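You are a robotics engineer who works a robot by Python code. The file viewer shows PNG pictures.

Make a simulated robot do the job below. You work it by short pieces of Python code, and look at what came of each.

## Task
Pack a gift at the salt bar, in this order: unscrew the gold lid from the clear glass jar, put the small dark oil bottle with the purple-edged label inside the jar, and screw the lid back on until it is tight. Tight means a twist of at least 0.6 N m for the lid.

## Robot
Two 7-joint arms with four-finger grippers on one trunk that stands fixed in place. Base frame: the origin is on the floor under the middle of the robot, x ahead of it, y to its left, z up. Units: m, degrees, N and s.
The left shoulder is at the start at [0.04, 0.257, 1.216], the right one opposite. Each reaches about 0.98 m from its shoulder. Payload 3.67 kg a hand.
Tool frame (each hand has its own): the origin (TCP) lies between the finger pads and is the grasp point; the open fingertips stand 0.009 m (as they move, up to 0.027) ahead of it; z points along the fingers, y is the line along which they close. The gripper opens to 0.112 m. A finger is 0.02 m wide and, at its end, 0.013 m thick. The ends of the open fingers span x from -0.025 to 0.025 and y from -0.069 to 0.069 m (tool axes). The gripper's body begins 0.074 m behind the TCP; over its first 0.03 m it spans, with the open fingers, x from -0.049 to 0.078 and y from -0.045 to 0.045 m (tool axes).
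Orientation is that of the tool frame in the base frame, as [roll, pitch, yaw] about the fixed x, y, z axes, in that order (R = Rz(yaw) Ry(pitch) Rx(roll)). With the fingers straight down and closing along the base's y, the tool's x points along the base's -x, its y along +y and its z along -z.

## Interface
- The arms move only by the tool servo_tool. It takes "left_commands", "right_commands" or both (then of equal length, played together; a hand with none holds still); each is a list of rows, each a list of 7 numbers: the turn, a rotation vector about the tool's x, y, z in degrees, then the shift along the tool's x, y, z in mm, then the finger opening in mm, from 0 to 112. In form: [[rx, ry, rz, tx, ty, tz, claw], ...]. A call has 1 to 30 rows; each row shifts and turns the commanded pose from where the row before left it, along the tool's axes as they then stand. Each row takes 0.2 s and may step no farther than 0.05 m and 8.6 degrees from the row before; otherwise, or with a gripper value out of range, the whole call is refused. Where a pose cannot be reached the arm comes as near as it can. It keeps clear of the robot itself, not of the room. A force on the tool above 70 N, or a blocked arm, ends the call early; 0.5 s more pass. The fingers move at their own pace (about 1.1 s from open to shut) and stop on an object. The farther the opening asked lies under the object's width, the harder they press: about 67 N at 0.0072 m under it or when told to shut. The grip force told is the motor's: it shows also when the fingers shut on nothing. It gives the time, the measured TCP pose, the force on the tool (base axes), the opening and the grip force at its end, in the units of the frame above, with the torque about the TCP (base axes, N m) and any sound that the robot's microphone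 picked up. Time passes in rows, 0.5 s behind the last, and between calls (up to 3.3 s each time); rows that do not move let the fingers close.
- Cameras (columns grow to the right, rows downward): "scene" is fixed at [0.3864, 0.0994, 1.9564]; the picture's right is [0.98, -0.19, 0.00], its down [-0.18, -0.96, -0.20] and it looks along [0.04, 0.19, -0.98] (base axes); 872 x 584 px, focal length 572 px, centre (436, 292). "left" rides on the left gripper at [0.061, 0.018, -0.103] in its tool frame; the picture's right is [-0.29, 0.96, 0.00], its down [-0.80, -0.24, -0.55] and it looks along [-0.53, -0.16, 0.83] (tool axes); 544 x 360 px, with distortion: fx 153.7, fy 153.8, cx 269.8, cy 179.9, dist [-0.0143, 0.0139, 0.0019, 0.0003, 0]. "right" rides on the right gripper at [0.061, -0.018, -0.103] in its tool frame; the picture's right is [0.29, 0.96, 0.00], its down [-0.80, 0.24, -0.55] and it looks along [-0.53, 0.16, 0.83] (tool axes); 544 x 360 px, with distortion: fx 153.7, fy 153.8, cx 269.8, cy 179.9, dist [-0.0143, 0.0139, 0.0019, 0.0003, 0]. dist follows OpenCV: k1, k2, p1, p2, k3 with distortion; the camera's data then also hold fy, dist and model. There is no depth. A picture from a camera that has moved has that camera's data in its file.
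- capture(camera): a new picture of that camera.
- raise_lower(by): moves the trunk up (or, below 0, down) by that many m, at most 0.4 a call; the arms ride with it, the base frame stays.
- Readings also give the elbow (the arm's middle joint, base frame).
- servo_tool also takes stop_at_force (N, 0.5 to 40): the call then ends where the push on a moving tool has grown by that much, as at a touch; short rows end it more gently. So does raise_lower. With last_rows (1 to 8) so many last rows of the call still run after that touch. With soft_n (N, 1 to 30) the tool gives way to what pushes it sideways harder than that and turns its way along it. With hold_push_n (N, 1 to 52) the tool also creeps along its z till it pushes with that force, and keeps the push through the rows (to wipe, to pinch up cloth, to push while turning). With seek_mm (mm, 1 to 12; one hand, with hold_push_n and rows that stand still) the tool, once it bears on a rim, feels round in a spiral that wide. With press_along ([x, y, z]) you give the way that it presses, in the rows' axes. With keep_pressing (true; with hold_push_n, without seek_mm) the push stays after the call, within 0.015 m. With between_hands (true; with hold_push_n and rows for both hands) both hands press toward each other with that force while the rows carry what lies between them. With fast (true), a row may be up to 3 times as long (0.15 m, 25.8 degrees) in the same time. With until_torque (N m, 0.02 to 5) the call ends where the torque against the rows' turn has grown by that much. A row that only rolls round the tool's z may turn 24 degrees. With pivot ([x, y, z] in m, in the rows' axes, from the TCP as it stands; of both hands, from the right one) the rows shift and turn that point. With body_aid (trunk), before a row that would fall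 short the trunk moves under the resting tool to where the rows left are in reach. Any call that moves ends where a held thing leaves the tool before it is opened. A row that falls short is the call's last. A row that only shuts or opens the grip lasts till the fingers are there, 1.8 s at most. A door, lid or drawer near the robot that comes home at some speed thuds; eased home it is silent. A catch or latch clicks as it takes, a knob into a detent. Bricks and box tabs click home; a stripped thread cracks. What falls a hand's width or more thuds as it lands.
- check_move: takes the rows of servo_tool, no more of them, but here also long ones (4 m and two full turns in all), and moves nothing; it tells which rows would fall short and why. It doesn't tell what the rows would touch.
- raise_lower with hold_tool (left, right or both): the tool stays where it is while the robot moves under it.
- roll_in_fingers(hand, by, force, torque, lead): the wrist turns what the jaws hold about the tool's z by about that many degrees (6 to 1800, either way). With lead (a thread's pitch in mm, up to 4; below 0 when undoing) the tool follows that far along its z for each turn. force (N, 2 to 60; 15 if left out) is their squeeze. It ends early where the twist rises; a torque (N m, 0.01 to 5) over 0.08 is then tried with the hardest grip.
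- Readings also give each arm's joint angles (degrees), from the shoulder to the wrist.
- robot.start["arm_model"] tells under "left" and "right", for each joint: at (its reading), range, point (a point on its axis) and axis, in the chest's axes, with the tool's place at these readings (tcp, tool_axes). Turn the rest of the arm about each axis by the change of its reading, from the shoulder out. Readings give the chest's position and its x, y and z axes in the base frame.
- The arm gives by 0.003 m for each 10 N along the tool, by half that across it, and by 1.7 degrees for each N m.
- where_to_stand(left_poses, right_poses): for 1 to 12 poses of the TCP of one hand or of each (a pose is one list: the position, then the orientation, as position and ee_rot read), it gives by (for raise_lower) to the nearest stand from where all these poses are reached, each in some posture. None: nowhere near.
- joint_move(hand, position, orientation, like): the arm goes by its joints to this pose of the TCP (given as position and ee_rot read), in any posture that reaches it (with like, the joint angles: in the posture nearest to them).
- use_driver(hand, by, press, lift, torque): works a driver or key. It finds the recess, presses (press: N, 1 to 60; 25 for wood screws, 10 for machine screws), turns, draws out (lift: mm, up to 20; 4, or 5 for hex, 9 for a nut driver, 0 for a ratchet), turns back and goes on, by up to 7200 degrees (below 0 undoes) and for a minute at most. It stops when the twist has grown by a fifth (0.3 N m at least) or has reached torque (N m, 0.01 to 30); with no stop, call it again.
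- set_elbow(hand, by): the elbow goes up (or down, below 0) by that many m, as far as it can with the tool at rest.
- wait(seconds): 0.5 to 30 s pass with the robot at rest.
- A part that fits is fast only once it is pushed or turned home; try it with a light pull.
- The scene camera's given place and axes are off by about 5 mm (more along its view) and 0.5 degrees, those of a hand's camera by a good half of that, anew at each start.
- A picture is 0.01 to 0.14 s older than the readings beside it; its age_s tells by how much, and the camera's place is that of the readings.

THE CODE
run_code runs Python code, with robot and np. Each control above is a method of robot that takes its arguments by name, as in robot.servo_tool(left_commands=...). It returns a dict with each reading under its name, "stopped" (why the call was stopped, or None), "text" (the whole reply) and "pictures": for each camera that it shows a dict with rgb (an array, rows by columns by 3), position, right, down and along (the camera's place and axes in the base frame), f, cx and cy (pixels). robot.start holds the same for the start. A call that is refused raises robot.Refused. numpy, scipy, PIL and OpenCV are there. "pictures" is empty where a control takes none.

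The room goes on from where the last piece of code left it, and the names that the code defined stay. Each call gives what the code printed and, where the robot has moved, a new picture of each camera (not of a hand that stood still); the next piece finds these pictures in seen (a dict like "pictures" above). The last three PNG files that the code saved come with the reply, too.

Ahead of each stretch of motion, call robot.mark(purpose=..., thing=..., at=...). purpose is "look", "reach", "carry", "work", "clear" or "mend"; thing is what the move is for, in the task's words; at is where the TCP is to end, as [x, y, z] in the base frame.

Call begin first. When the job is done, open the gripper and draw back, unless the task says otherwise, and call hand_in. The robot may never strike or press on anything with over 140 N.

Request:
begin()

```text
The code runs in /workdir/runs/start0.
time_s: 0.0
left_position: [0.3404, 0.5246, 1.3246]
left_ee_rot: [-180.0, -0.1, 180.0]
left_contact_force: [0.3, 0.1, -0.1]
left_torque: [0.0, -0.01, 0.04]
left_width: 0.1119
left_grasp_force: 0.0
left_joint angles: [31.0, 127.7, -7.7, 103.4, 129.3, -106.5, 6.1]
left_elbow: [-0.0406, 0.5359, 1.4122]
right_position: [0.4286, 0.0324, 1.2649]
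right_ee_rot: [-180.0, -0.1, 180.0]
right_contact_force: [0.1, 0.4, 0.5]
right_torque: [-0.01, 0.03, 0.02]
right_width: 0.112
right_grasp_force: 0.1
right_joint angles: [112.3, 19.0, -75.8, 96.2, -65.7, 107.7, -96.3]
right_elbow: [0.3558, -0.3404, 1.3536]
trunk travel left (down, up): [-0.337, 0.177]
chest position: [0.0048, 0.0017, 1.215]
chest axes: [[1.0, -0.0002, -0.0033], [0.0002, 1.0, -0.002], [0.0033, 0.002, 1.0]]
at 0 s; pictures: scene, right, left
```

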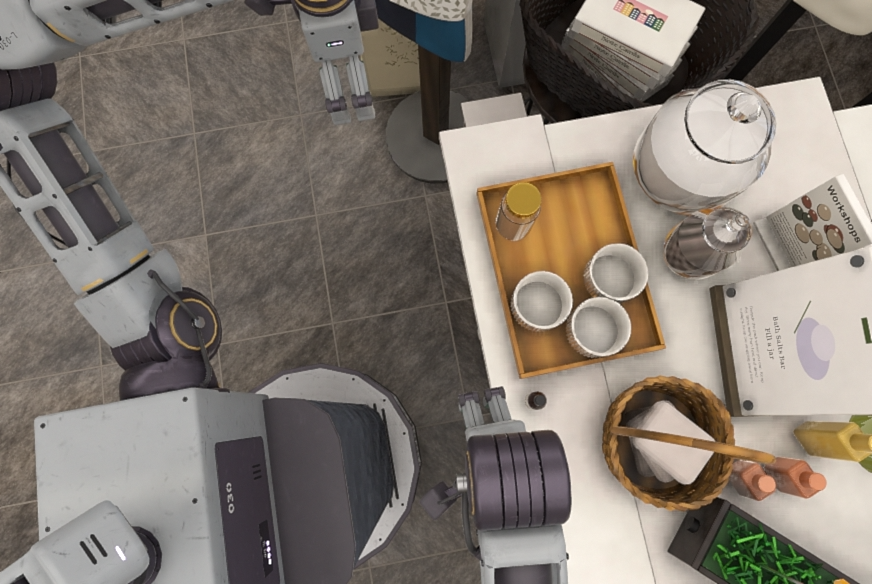

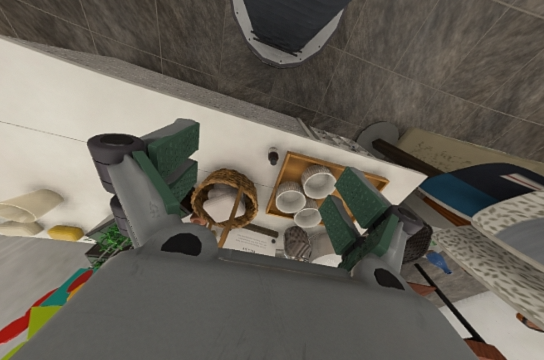

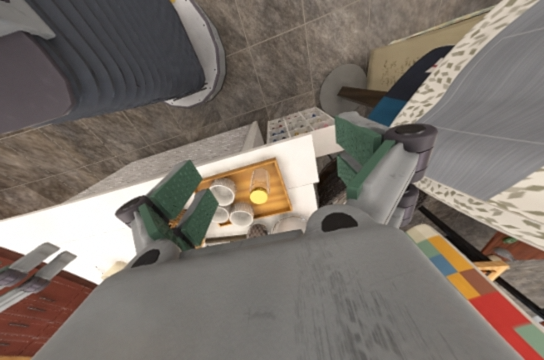

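```python
import cv2, json
from PIL import Image
from scipy.spatial.transform import Rotation as Rot
st=robot.start
print(st.keys())
print(json.dumps(st['arm_model'],default=lambda o:np.array(o).tolist()))
P0=st['pictures']
for k,v in P0.items():
    print(k,{a:(b if a!='rgb' else b.shape) for a,b in v.items()})
def crop(p,x0,y0,x1,y1,s,name):
    im=Image.fromarray(p['rgb'][y0:y1,x0:x1]).resize(((x1-x0)*s,(y1-y0)*s),Image.BICUBIC); im.save(name)
crop(P0['scene'],440,140,700,440,4,'a.png')
crop(P0['right'],230,120,370,240,7,'b.png')
crop(P0['left'],190,130,330,250,7,'c.png')
```

```text
dict_keys(['stopped', 'text', 'time_s', 'left_position', 'left_ee_rot', 'left_contact_force', 'left_torque', 'left_width', 'left_grasp_force', 'left_joint angles', 'left_elbow', 'right_position', 'right_ee_rot', 'right_contact_force', 'right_torque', 'right_width', 'right_grasp_force', 'right_joint angles', 'right_elbow', 'trunk travel left (down, up)', 'chest position', 'chest axes', 'pictures', 'arm_model'])
{"left": {"at": [30.99, 127.74, -7.7, 103.35, 129.28, -106.54, 6.13], "range": [[-66.0, 170.0], [-23.0, 147.0], [-147.0, 147.0], [2.0, 144.0], [-164.0, 164.0], [-115.0, 115.0], [-172.0, 172.0]], "point": [[0.036, 0.1787, 0.0014], [0.036, 0.2542, 0.0015], [0.0026, 0.3374, 0.0569], [-0.0462, 0.5343, 0.1998], [0.0723, 0.5466, 0.2566], [0.3308, 0.5185, 0.3353], [0.3311, 0.5187, 0.2803]], "axis": [[0.0, -1.0, -0.002], [0.8555, -0.001, 0.5177], [0.3169, -0.7897, -0.5253], [0.2911, 0.6081, -0.7386], [-0.9515, 0.1034, -0.2899], [-0.107, -0.9943, -0.0035], [-0.0058, -0.0029, 1.0]], "slides": [false, false, false, false, false, false, false], "tcp": [0.332, 0.5191, 0.1138], "tool_axes": [[-1.0, 0.0001, -0.0058], [0.0001, 1.0, 0.0029], [0.0058, 0.0029, -1.0]]}, "right": {"at": [112.28, 18.97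, -75.8, 96.17, -65.69, 107.73, -96.27], "range": [[-66.0, 170.0], [-23.0, 147.0], [-147.0, 147.0], [2.0, 144.0], [-164.0, 164.0], [-115.0, 115.0], [-172.0, 172.0]], "point": [[0.036, -0.1835, 0.0007], [0.036, -0.2589, 0.0005], [0.1282, -0.2933, 0.0386], [0.3496, -0.3438, 0.1386], [0.3915, -0.2301, 0.1908], [0.4193, 0.0268, 0.2745], [0.4196, 0.027, 0.2195]], "axis": [[0.0, -1.0, -0.002], [0.3821, 0.0018, -0.9241], [0.8739, -0.3257, 0.3608], [-0.4441, -0.2337, 0.865], [0.1024, 0.9458, 0.3081], [-0.994, 0.1092, -0.0049], [0.0053, 0.0032, -1.0]], "slides": [false, false, false, false, false, false, false], "tcp": [0.4205, 0.0275, 0.053], "tool_axes": [[-1.0, 0.0, -0.0053], [0.0, 1.0, 0.0032], [0.0053, 0.0032, -1.0]]}}
scene {'position': array([0.3864, 0.0994, 1.9564]), 'right': array([ 0.9822, -0.1877,  0.    ]), 'down': array([-0.184 , -0.9629, -0.1975]), 'along': array([ 0.0371,  0.1939, -0.9803]), 'f': 572.4, 'cx': 436.0, 'cy': 292.0, 'age_s': 0.043, 'rgb': (584, 872, 3)}
right {'position': array([0.3667, 0.014 , 1.3677]), 'right': array([-0.2874,  0.9578, -0.0013]), 'down': array([0.799 , 0.2405, 0.5511]), 'along': array([ 0.5282,  0.1574, -0.8345]), 'f': 153.7, 'cx': 269.8, 'cy': 179.9, 'fy': 153.8, 'dist': array([-0.0143,  0.0139,  0.0019,  0.0003,  0.    ]), 'model': 'radial', 'age_s': 0.028, 'rgb': (360, 544, 3)}
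left {'position': array([0.2807, 0.5433, 1.4274]), 'right': array([2.878e-01, 9.577e-01, 7.000e-04]), 'down': array([ 0.7981, -0.2402,  0.5527]), 'along': array([ 0.5294, -0.1584, -0.8333]), 'f': 153.7, 'cx': 269.8, 'cy': 179.9, 'fy': 153.8, 'dist': array([-0.0143,  0.0139,  0.0019,  0.0003,  0.    ]), 'model': 'radial', 'age_s': 0.021, 'rgb': (360, 544, 3)}
at 0 s; pictures: a.png, b.png, c.png
```

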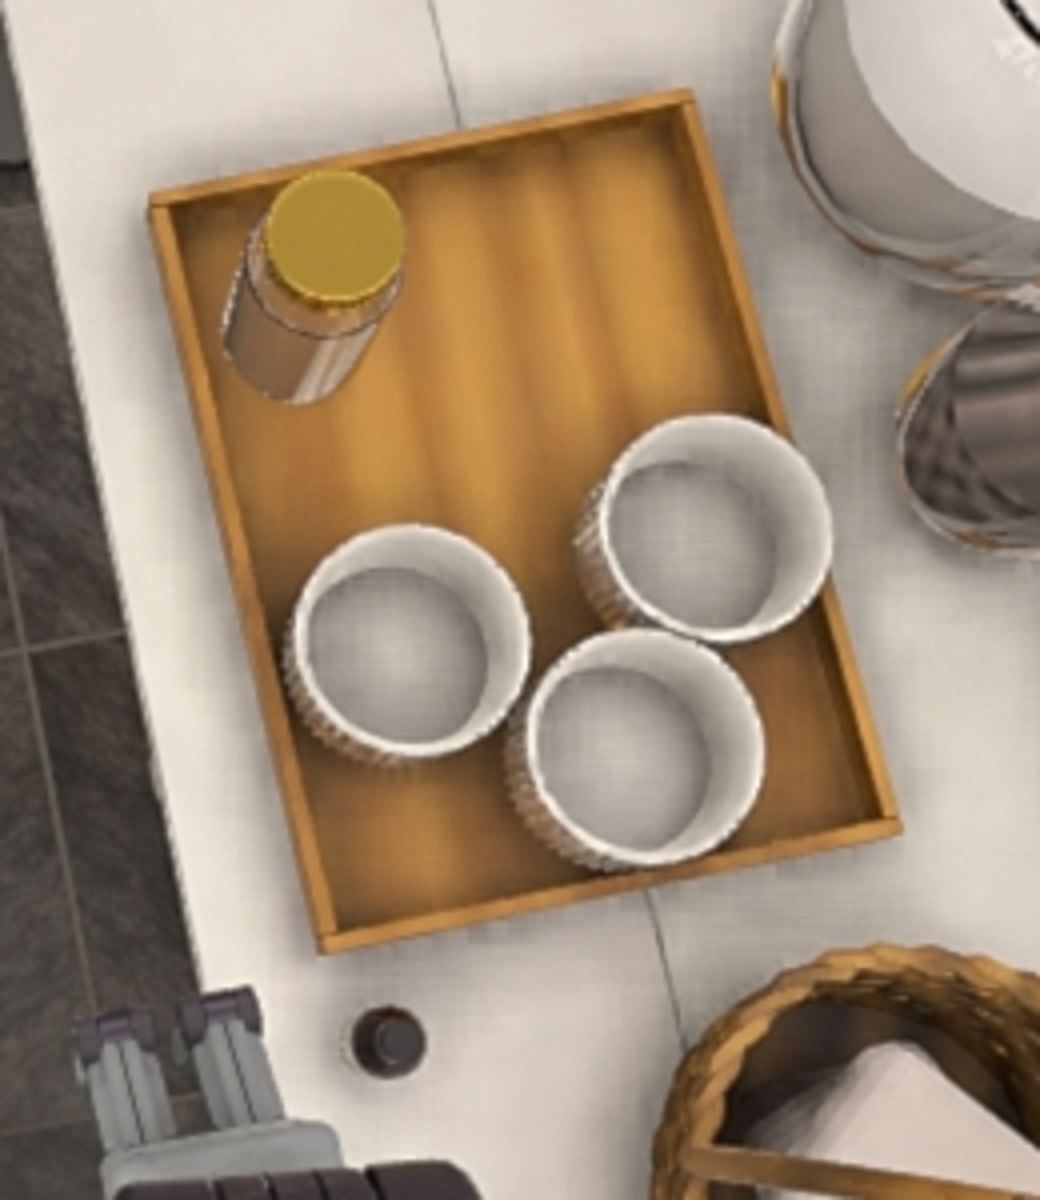

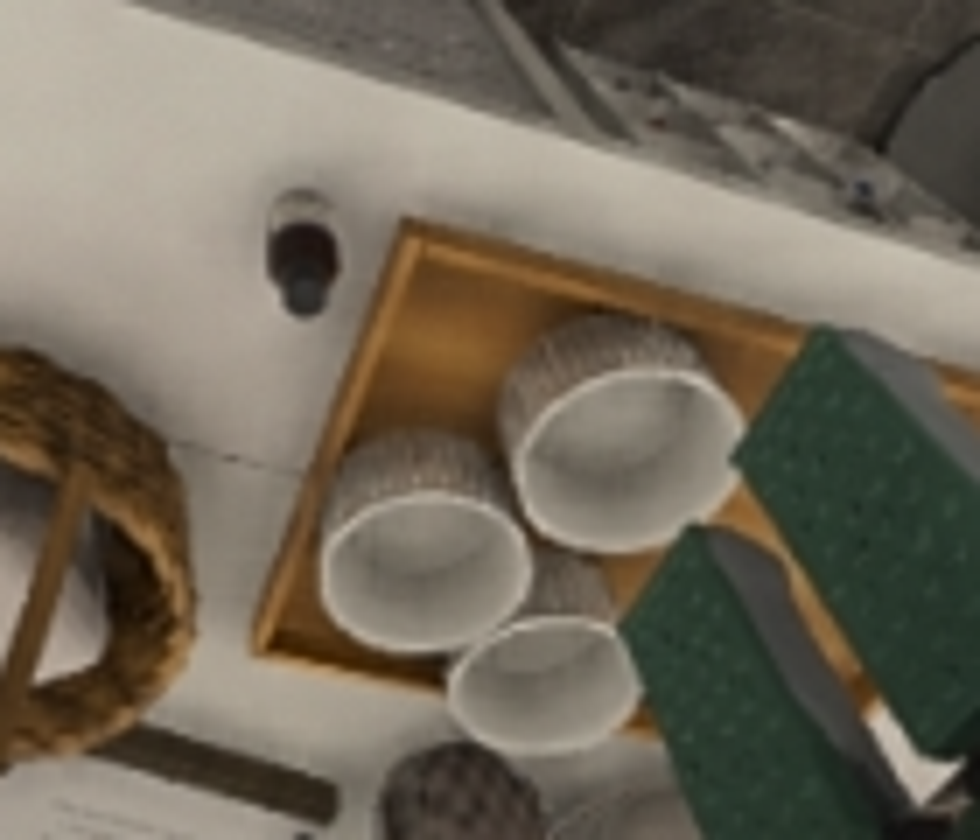

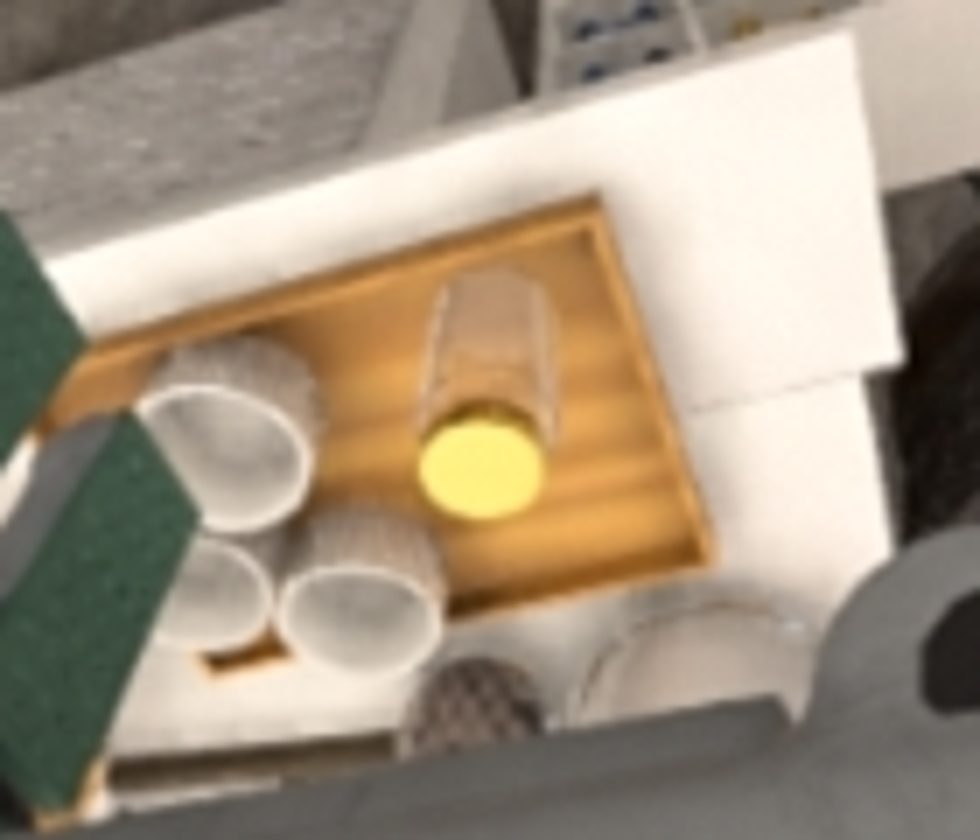

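```python
np.set_printoptions(precision=4,suppress=True,linewidth=160)
def ray(p,u,v):
    if 'dist' in p:
        K=np.array([[p['f'],0,p['cx']],[0,p['fy'],p['cy']],[0,0,1]])
        x,y=cv2.undistortPointsIter(np.array([[[u,v]]],float),K,np.array(p['dist']),None,None,(3,100,1e-9))[0,0]
    else:
        x,y=(u-p['cx'])/p['f'],(v-p['cy'])/p['f']
    d=x*np.array(p['right'])+y*np.array(p['down'])+np.array(p['along'])
    return np.array(p['position']),d/np.linalg.norm(d)
def proj(p,X):
    X=np.atleast_2d(X)-p['position']
    c=np.stack([X@p['right'],X@p['down'],X@p['along']],1)
    if 'dist' in p:
        K=np.array([[p['f'],0,p['cx']],[0,p['fy'],p['cy']],[0,0,1]])
        return cv2.projectPoints(c,np.zeros(3),np.zeros(3),K,np.array(p['dist']))[0][:,0]
    return np.stack([p['f']*c[:,0]/c[:,2]+p['cx'],p['f']*c[:,1]/c[:,2]+p['cy']],1)
def tri(*rs):
    A=np.zeros((3,3));b=np.zeros(3)
    for o,d in rs:
        M=np.eye(3)-np.outer(d,d);A+=M;b+=M@o
    X=np.linalg.solve(A,b)
    return X,[round(float(np.linalg.norm(np.cross(X-o,d))),4) for o,d in rs]
def onz(r,z):
    o,d=r; return o+d*(z-o[2])/d[2]
S=lambda u,v:ray(P0['scene'],440+u/4-.5,140+v/4-.5)
Rr=lambda u,v:ray(P0['right'],230+u/7-.5,120+v/7-.5)
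L=lambda u,v:ray(P0['left'],190+u/7-.5,130+v/7-.5)
print('lid',tri(S(336,235),L(481,468)))
print('tray c1',tri(S(150,195),L(602,205)))
print('tray c2',tri(S(693,89),L(718,567)))
print('tray c3',tri(S(320,953),Rr(404,230)))
print('tray c4',tri(S(903,832),Rr(250,657),L(208,677)))
print('cup1',tri(S(413,641),Rr(630,460),L(222,458)))
print('cup2',tri(S(717,528),Rr(545,686),L(360,620)))
print('cup3',tri(S(646,747),Rr(426,572)))
print('bottle top',tri(S(400,1038),Rr(305,295)))
print('table corner',tri(ray(P0['scene'],440,131),L(853,32)))
print('table corner2',tri(ray(P0['scene'],541,114),L(905,362)))
crop(P0['scene'],515,378,560,423,20,'a.png')
crop(P0['right'],255,138,295,178,22,'b.png')
crop(P0['scene'],480,170,560,250,12,'c.png')
```

```text
lid (array([0.5953, 0.4127, 1.0245]), [0.0059, 0.0059])
tray c1 (array([0.5391, 0.494 , 0.8947]), [0.0067, 0.0067])
tray c2 (array([0.8148, 0.4966, 0.9017]), [0.0036, 0.0036])
tray c3 (array([0.5448, 0.1242, 0.8999]), [0.0021, 0.0021])
tray c4 (array([0.809 , 0.1249, 0.9178]), [0.0058, 0.0043, 0.0096])
cup1 (array([0.6009, 0.2497, 0.9554]), [0.0074, 0.0042, 0.0067])
cup2 (array([0.7474, 0.2734, 0.956 ]), [0.006, 0.0046, 0.0082])
cup3 (array([0.6967, 0.1853, 0.9538]), [0.0035, 0.0035])
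bottle top (array([0.5629, 0.081 , 0.9562]), [0.0015, 0.0015])
table corner (array([0.4959, 0.6457, 0.8576]), [0.0056, 0.0056])
table corner2 (array([0.7122, 0.6444, 0.8607]), [0.0023, 0.0023])
at 0 s; pictures: a.png, b.png, c.png
```

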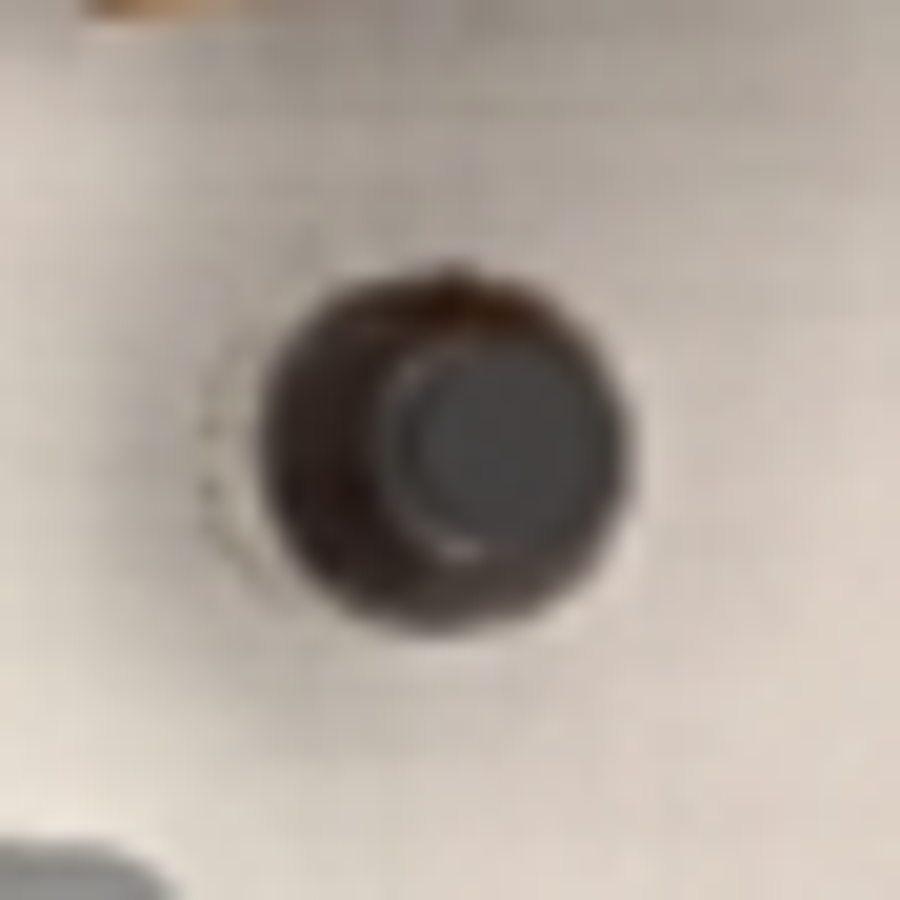

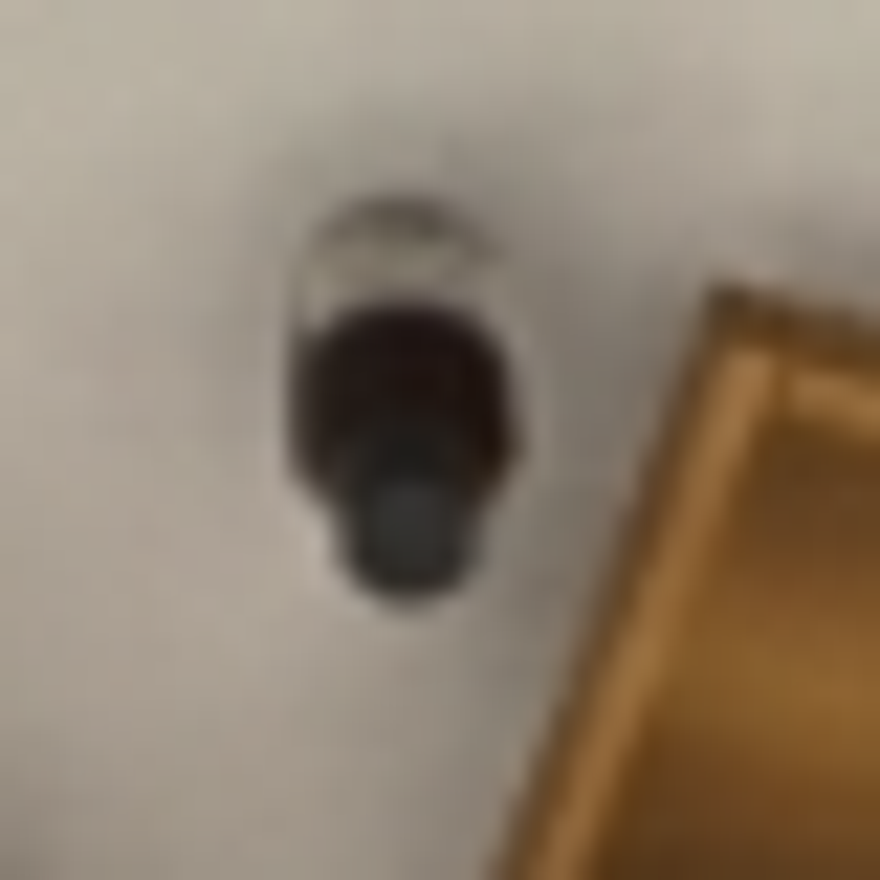

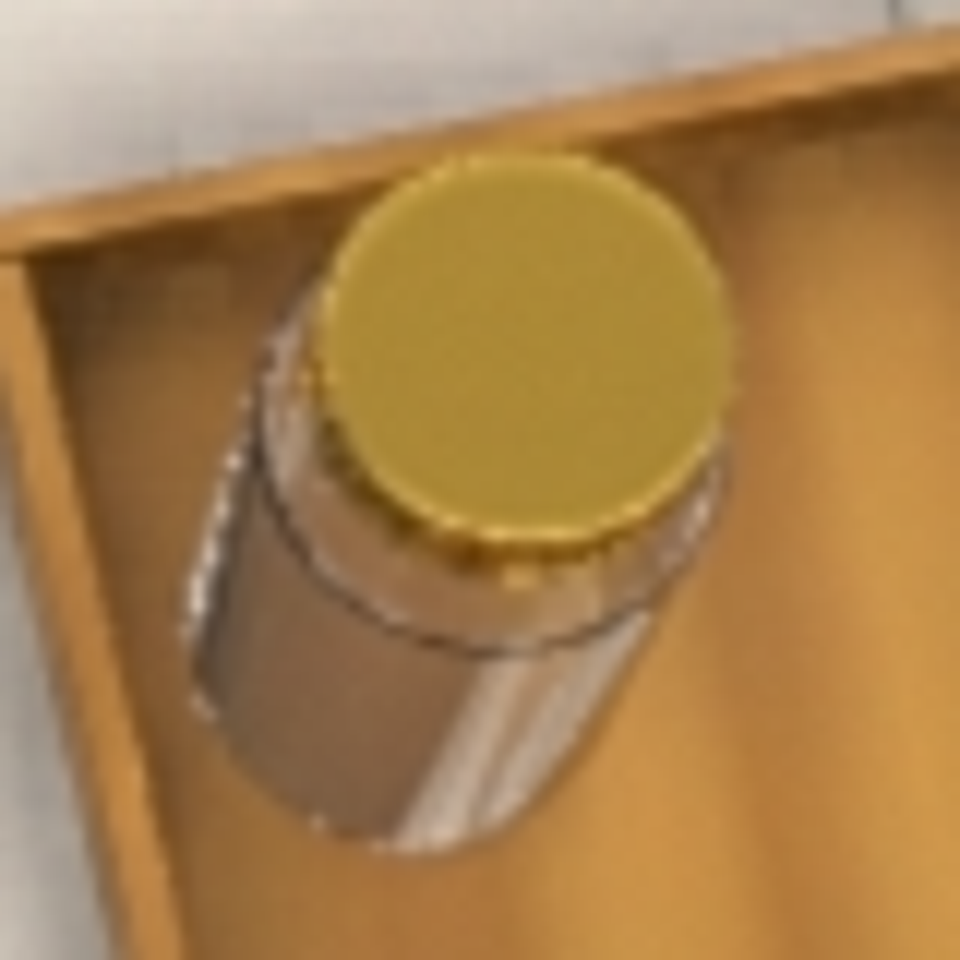

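```python
from scipy.optimize import least_squares
def avg(cam,n=6):
    ps=[robot.capture(camera=cam)['pictures'][cam] for i in range(n)]
    p=dict(ps[0]); p['rgb']=np.mean([q['rgb'].astype(float) for q in ps],0).round().astype(np.uint8); return p
A0={c:avg(c) for c in ['scene','left','right']}
for c in A0: print(c,A0[c]['position'],A0[c]['along'])
crop(A0['scene'],430,60,872,584,2,'a.png')
crop(A0['right'],0,20,440,300,3,'b.png')
crop(A0['left'],235,160,285,210,18,'c.png')
```

```text
scene [0.3864 0.0994 1.9564] [ 0.0371  0.1939 -0.9803]
left [0.2807 0.5433 1.4274] [ 0.5294 -0.1584 -0.8333]
right [0.3667 0.014  1.3677] [ 0.5282  0.1574 -0.8345]
at 0 s; pictures: a.png, b.png, c.png
```

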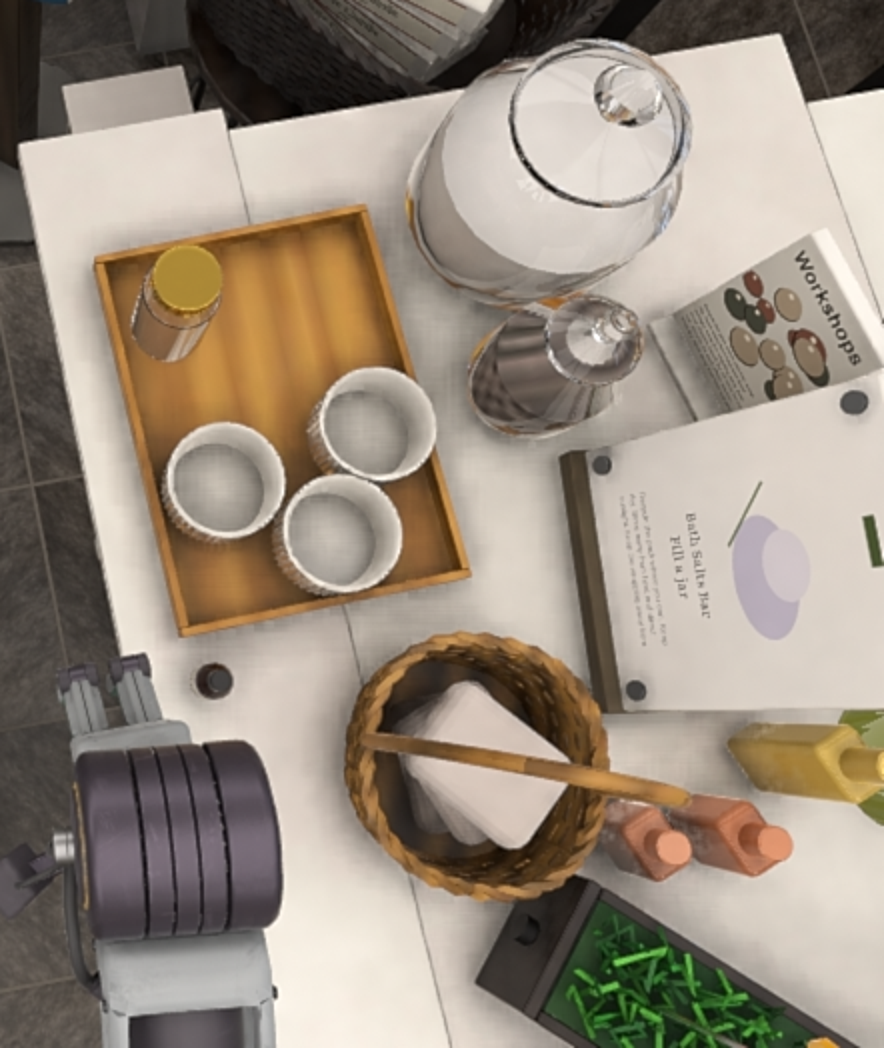

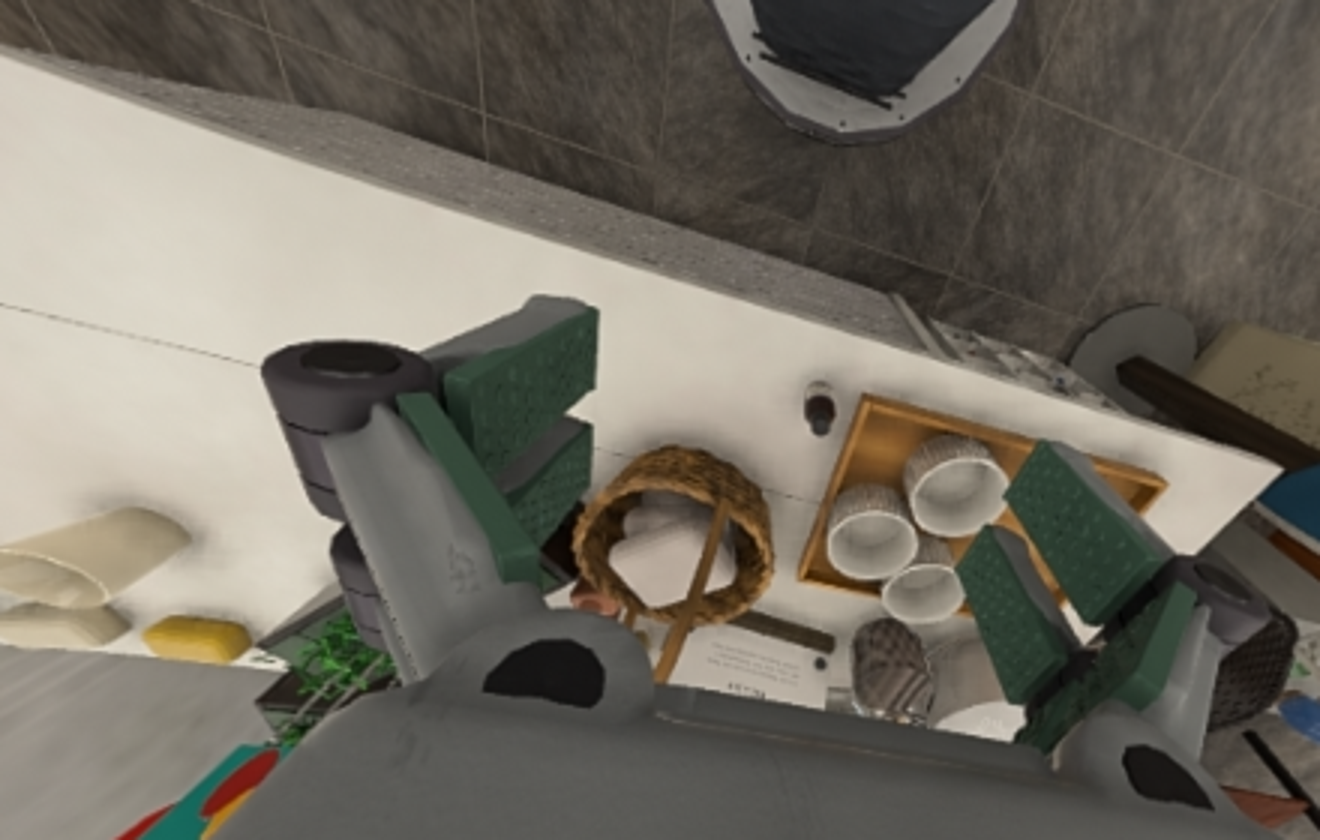

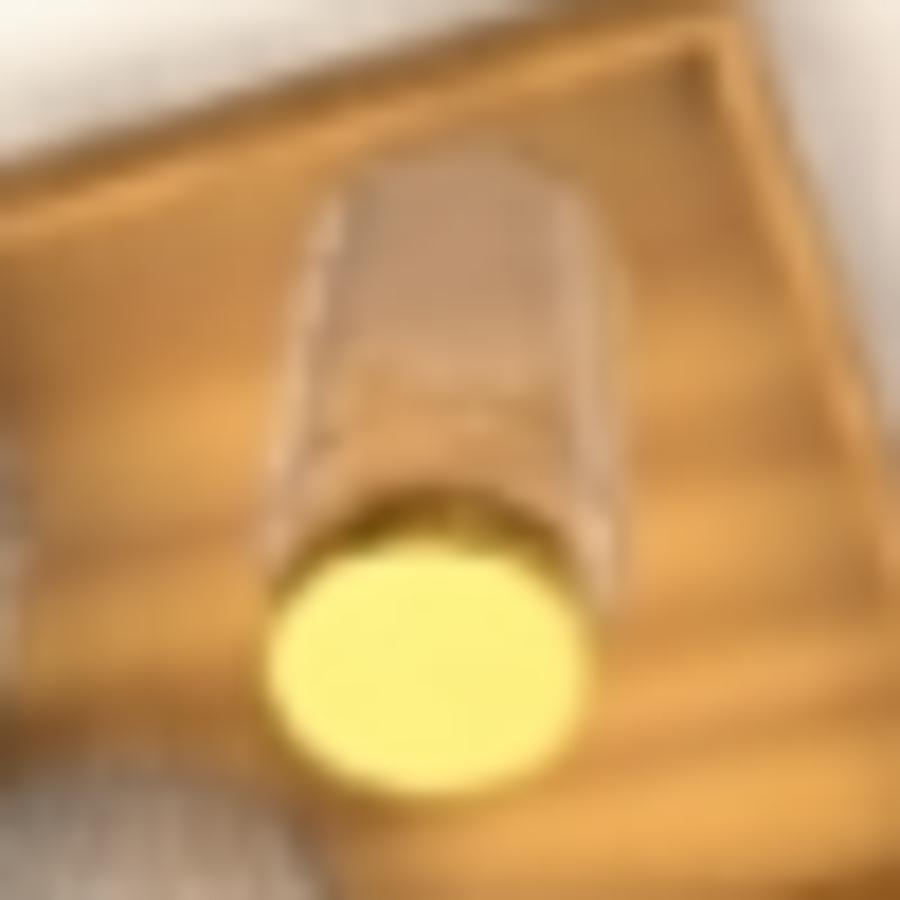

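```python
s_=lambda u,v:(440+u/4-.5,140+v/4-.5)
r_=lambda u,v:(230+u/7-.5,120+v/7-.5)
l_=lambda u,v:(190+u/7-.5,130+v/7-.5)
r3=lambda u,v:(u/3-.5,20+v/3-.5)
s2=lambda u,v:(430+u/2-.5,60+v/2-.5)
obs={
'lid':dict(scene=(480+528/12-.5,170+347/12-.5),left=(235+430/18-.5,160+668/18-.5)),
'c1':dict(scene=s_(150,195),left=(235+735/18-.5,160+8/18-.5),right=r3(1168,487)),
'c2':dict(scene=s_(693,89),left=l_(718,567)),
'c3':dict(scene=s_(320,953),right=r_(406,233)),
'c4':dict(scene=s_(903,832),right=r_(250,657),left=l_(208,677)),
'cup1':dict(scene=s_(413,641),right=r_(630,460),left=l_(222,458)),
'cup2':dict(scene=s_(717,528),right=r_(545,686),left=l_(360,620)),
'cup3':dict(scene=s_(646,747),right=r_(426,572)),
'bt':dict(scene=(515+515/20-.5,378+447/20-.5),right=(255+408/22-.5,138+540/22-.5)),
't1':dict(scene=s2(19,144),left=l_(853,32),right=r3(1284,469)),
't2':dict(scene=s2(223,109),left=l_(905,362)),
}
def adj(p,d):
    q=dict(p); M=np.stack([p['right'],p['down'],p['along']],1)
    M2=M@Rot.from_rotvec(d[3:]).as_matrix()
    q['position']=p['position']+M@d[:3]; q['right'],q['down'],q['along']=M2.T; return q
names=list(obs); cams=['scene','left','right']
X0=np.array([tri(*[ray(P0[c],*uv) for c,uv in obs[n].items()])[0] for n in names])
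sig={'scene':np.array([.004,.004,.007,.007,.007,.007]),'left':np.array([.002,.002,.003,.004,.004,.004]),'right':np.array([.002,.002,.003,.004,.004,.004])}
def res(x):
    D=x[:18].reshape(3,6);X=x[18:].reshape(-1,3);r=[]
    C={c:adj(P0[c],D[i]) for i,c in enumerate(cams)}
    for i,c in enumerate(cams): r+=list(D[i]/sig[c])
    for n,p in zip(names,X):
        for c,uv in obs[n].items(): r+=list((proj(C[c],p)[0]-uv)/0.5)
    d=dict(zip(names,X))
    for a,b in [('c1','c2'),('c2','c3'),('c3','c4'),('cup1','cup2'),('cup2','cup3'),('t1','t2')]: r.append((d[a][2]-d[b][2])/.0005)
    return np.array(r)
so=least_squares(res,np.r_[np.zeros(18),X0.ravel()])
D=so.x[:18].reshape(3,6);print(D,so.cost)
cov=np.sqrt(np.diag(np.linalg.inv(so.jac.T@so.jac)))[18:].reshape(-1,3)
for n,p,c in zip(names,so.x[18:].reshape(-1,3),cov): print(n,p,c)
CD=dict(zip(cams,D)); C0={c:adj(A0[c],CD[c]) for c in cams}
PT=dict(zip(names,so.x[18:].reshape(-1,3)))
def circ(c,r,n=(0,0,1),N=72):
    n=np.array(n,float);n/=np.linalg.norm(n);a=np.cross(n,[0,1,0.013]);a/=np.linalg.norm(a);b=np.cross(n,a)
    t=np.linspace(0,2*np.pi,N+1);return np.array(c)+r*(np.outer(np.cos(t),a)+np.outer(np.sin(t),b))
def over(p,curves,box,s,name):
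    x0,y0,x1,y1=box
    im=np.array(Image.fromarray(p['rgb'][y0:y1,x0:x1]).resize(((x1-x0)*s,(y1-y0)*s),Image.BICUBIC))
    cols=[(255,0,0),(0,255,0),(0,120,255),(255,0,255),(0,255,255),(255,255,0)]
    for i,c in enumerate(curves):
        uv=(proj(p,c)-[x0,y0]+.5)*s-.5
        cv2.polylines(im,[np.round(uv*16).astype(np.int32)],False,cols[i%6],1,cv2.LINE_AA,4)
    Image.fromarray(im).save(name)
J=PT['lid'];B=PT['bt'];zt=PT['t1'][2]
jc=[circ(J,.029),circ(J-[0,0,.014],.029),circ([J[0],J[1],zt+.01],.034),circ(J-[0,0,.035],.034)]
over(C0['scene'],jc,(480,170,560,250),12,'a.png')
over(C0['left'],jc,(235,160,285,210),18,'b.png')
over(C0['right'],[circ(B,.0095),circ([B[0],B[1],zt],.016),circ([B[0],B[1],zt+.055],.016)],(255,138,295,178),22,'c.png')
```

```text
[[-0.003   0.0018 -0.0075  0.001  -0.0089 -0.0008]
 [ 0.0001  0.002  -0.0001 -0.0057 -0.0003 -0.0013]
 [ 0.001  -0.0013  0.0025  0.0031 -0.001  -0.0021]] 10.056070956121363
lid [0.5857 0.4135 1.0398] [0.003  0.0024 0.0043]
c1 [0.5286 0.4902 0.9248] [0.0029 0.0028 0.0048]
c2 [0.7967 0.494  0.9248] [0.0045 0.0031 0.0048]
c3 [0.5315 0.1221 0.9248] [0.0029 0.0023 0.0048]
c4 [0.8014 0.1265 0.9247] [0.0044 0.0026 0.0049]
cup1 [0.5958 0.2489 0.9601] [0.003  0.0022 0.0044]
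cup2 [0.7414 0.2734 0.9601] [0.0039 0.0024 0.0044]
cup3 [0.6861 0.1833 0.9601] [0.0036 0.0023 0.0044]
bt [0.5501 0.0787 0.978 ] [0.0033 0.0023 0.0071]
t1 [0.481  0.6344 0.8959] [0.003  0.0037 0.0058]
t2 [0.691  0.6335 0.8958] [0.0042 0.0038 0.0058]
at 0 s; pictures: a.png, b.png, c.png
```

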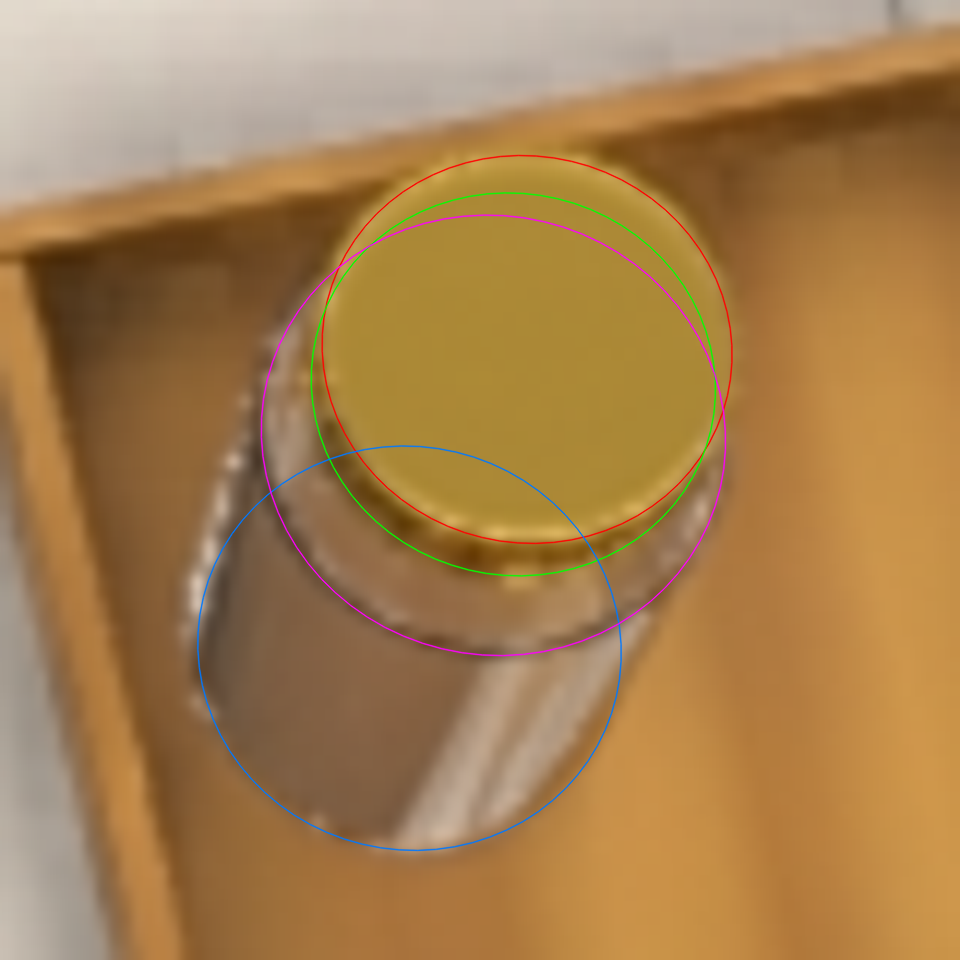

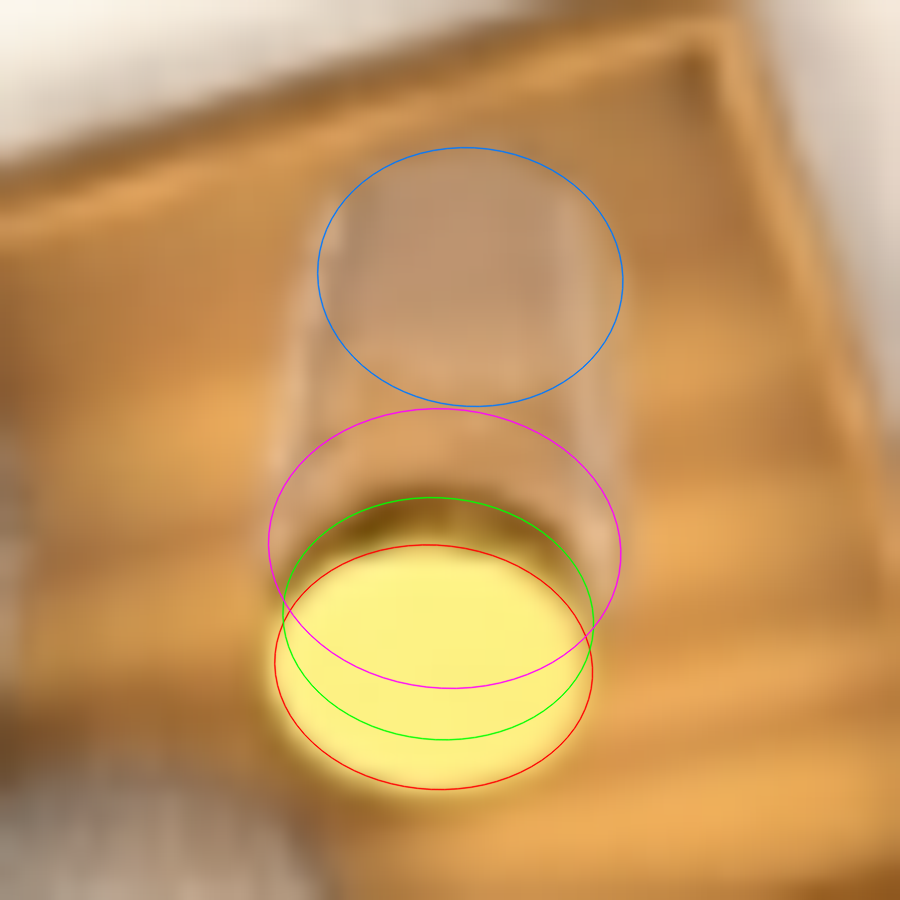

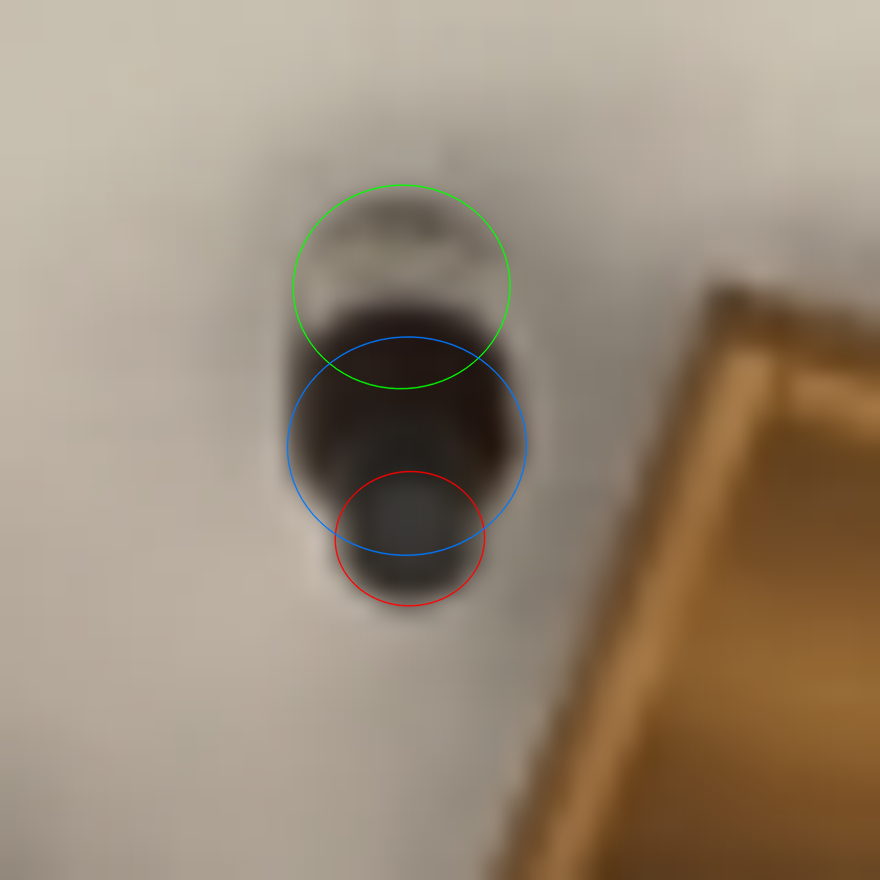

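```python
AM=st['arm_model']
last=st
def chest(s=None):
    s=s or last
    return np.array(s['chest position']),np.array(s['chest axes']).T
def fk(h,q,full=False):
    m=AM[h];R=np.eye(3);t=np.zeros(3);pts=[]
    for i in range(7):
        p=np.array(m['point'][i]);a=np.array(m['axis'][i]);a=a/np.linalg.norm(a)
        pts.append(R@p+t)
        Ri=Rot.from_rotvec(a*np.radians(q[i]-m['at'][i])).as_matrix()
        t=t+R@(p-Ri@p);R=R@Ri
    c,Cx=chest(st)
    P=c+Cx@(R@np.array(m['tcp'])+t);RR=Cx@R@np.array(m['tool_axes']).T
    if full: return P,RR,np.array([c+Cx@p for p in pts])
    return P,RR
def ik(h,P,R,q0,w=2e-5):
    rg=np.array(AM[h]['range']);q0=np.clip(q0,rg[:,0]+.01,rg[:,1]-.01)
    def f(q):
        p,r=fk(h,q);return np.r_[p-P,.3*Rot.from_matrix(r@R.T).as_rotvec(),w*(q-q0)]
    s=least_squares(f,q0,bounds=(rg[:,0],rg[:,1]));return s.x,np.linalg.norm(s.fun[:6])
def pose(h,s=None):
    s=s or last
    return np.array(s[h+'_position']),Rot.from_euler('xyz',s[h+'_ee_rot'],degrees=True).as_matrix()
def frame(z,x):
    z=np.array(z,float);z/=np.linalg.norm(z);x=np.array(x,float);x=x-z*(x@z);x/=np.linalg.norm(x);return np.stack([x,np.cross(z,x),z],1)
def side(psi): return frame([np.cos(np.radians(psi)),np.sin(np.radians(psi)),0],[0,0,1])
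def down(az): return frame([0,0,-1],[np.cos(np.radians(az)),np.sin(np.radians(az)),0])
for h in ['left','right']: print(fk(h,st[h+'_joint angles'],True))
for psi in [0,-10,-20,-30]:
    q,e=ik('left',np.array([.586,.4135,.962]),side(psi),np.array([20,30,-20,70,0,-20,0.]));print(psi,q.round(0),e,fk('left',q,True)[2][3])
print('cloth',tri(ray(C0['scene'],465,60),ray(C0['right'],420,189)))
print('stand foot',onz(ray(C0['scene'],436,135),0.02))
crop(A0['scene'],0,0,560,420,2,'a.png');crop(A0['left'],0,0,544,360,3,'b.png');crop(A0['right'],0,0,544,360,3,'c.png')
```

```text
(array([0.3374, 0.5206, 1.3264]), array([[-1.    ,  0.0019,  0.0028],
       [ 0.0019,  1.    ,  0.0001],
       [-0.0028,  0.0001, -1.    ]]), array([[ 0.0408,  0.1804,  1.2159],
       [ 0.0409,  0.2559,  1.2159],
       [ 0.0077,  0.3393,  1.2712],
       [-0.0406,  0.5366,  1.4137],
       [ 0.0782,  0.5488,  1.47  ],
       [ 0.3369,  0.5206,  1.5479],
       [ 0.337 ,  0.5207,  1.4929]]))
(array([0.4255, 0.0291, 1.2667]), array([[-1.    , -0.0002,  0.0027],
       [-0.0003,  1.    ,  0.0017],
       [-0.0027,  0.0017, -1.    ]]), array([[ 0.0408, -0.1818,  1.2159],
       [ 0.0407, -0.2572,  1.2159],
       [ 0.133 , -0.2916,  1.2538],
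       [ 0.3547, -0.3421,  1.3532],
       [ 0.3968, -0.2283,  1.4051],
       [ 0.4249,  0.0288,  1.4882],
       [ 0.425 ,  0.0289,  1.4332]]))
0 [ -0.  83. -35. 119. -56. -45. -50.] 9.236936515771426e-06 [0.0668 0.6022 1.153 ]
-10 [  0.  87. -37. 115. -72. -38. -32.] 1.1055516273658466e-05 [0.067  0.6057 1.1776]
-20 [  2.  88. -38. 111. -95. -33.  -9.] 1.715136057925336e-05 [0.0673 0.6066 1.1868]
-30 [-18.  44.  14. 105. -47.  29. -87.] 1.2874678431215084e-05 [-0.0063  0.5074  0.9729]
cloth (array([0.5945, 0.8906, 0.7252]), [0.0018, 0.0018])
stand foot [0.5482 1.0638 0.02  ]
at 0 s; pictures: a.png, b.png, c.png
```

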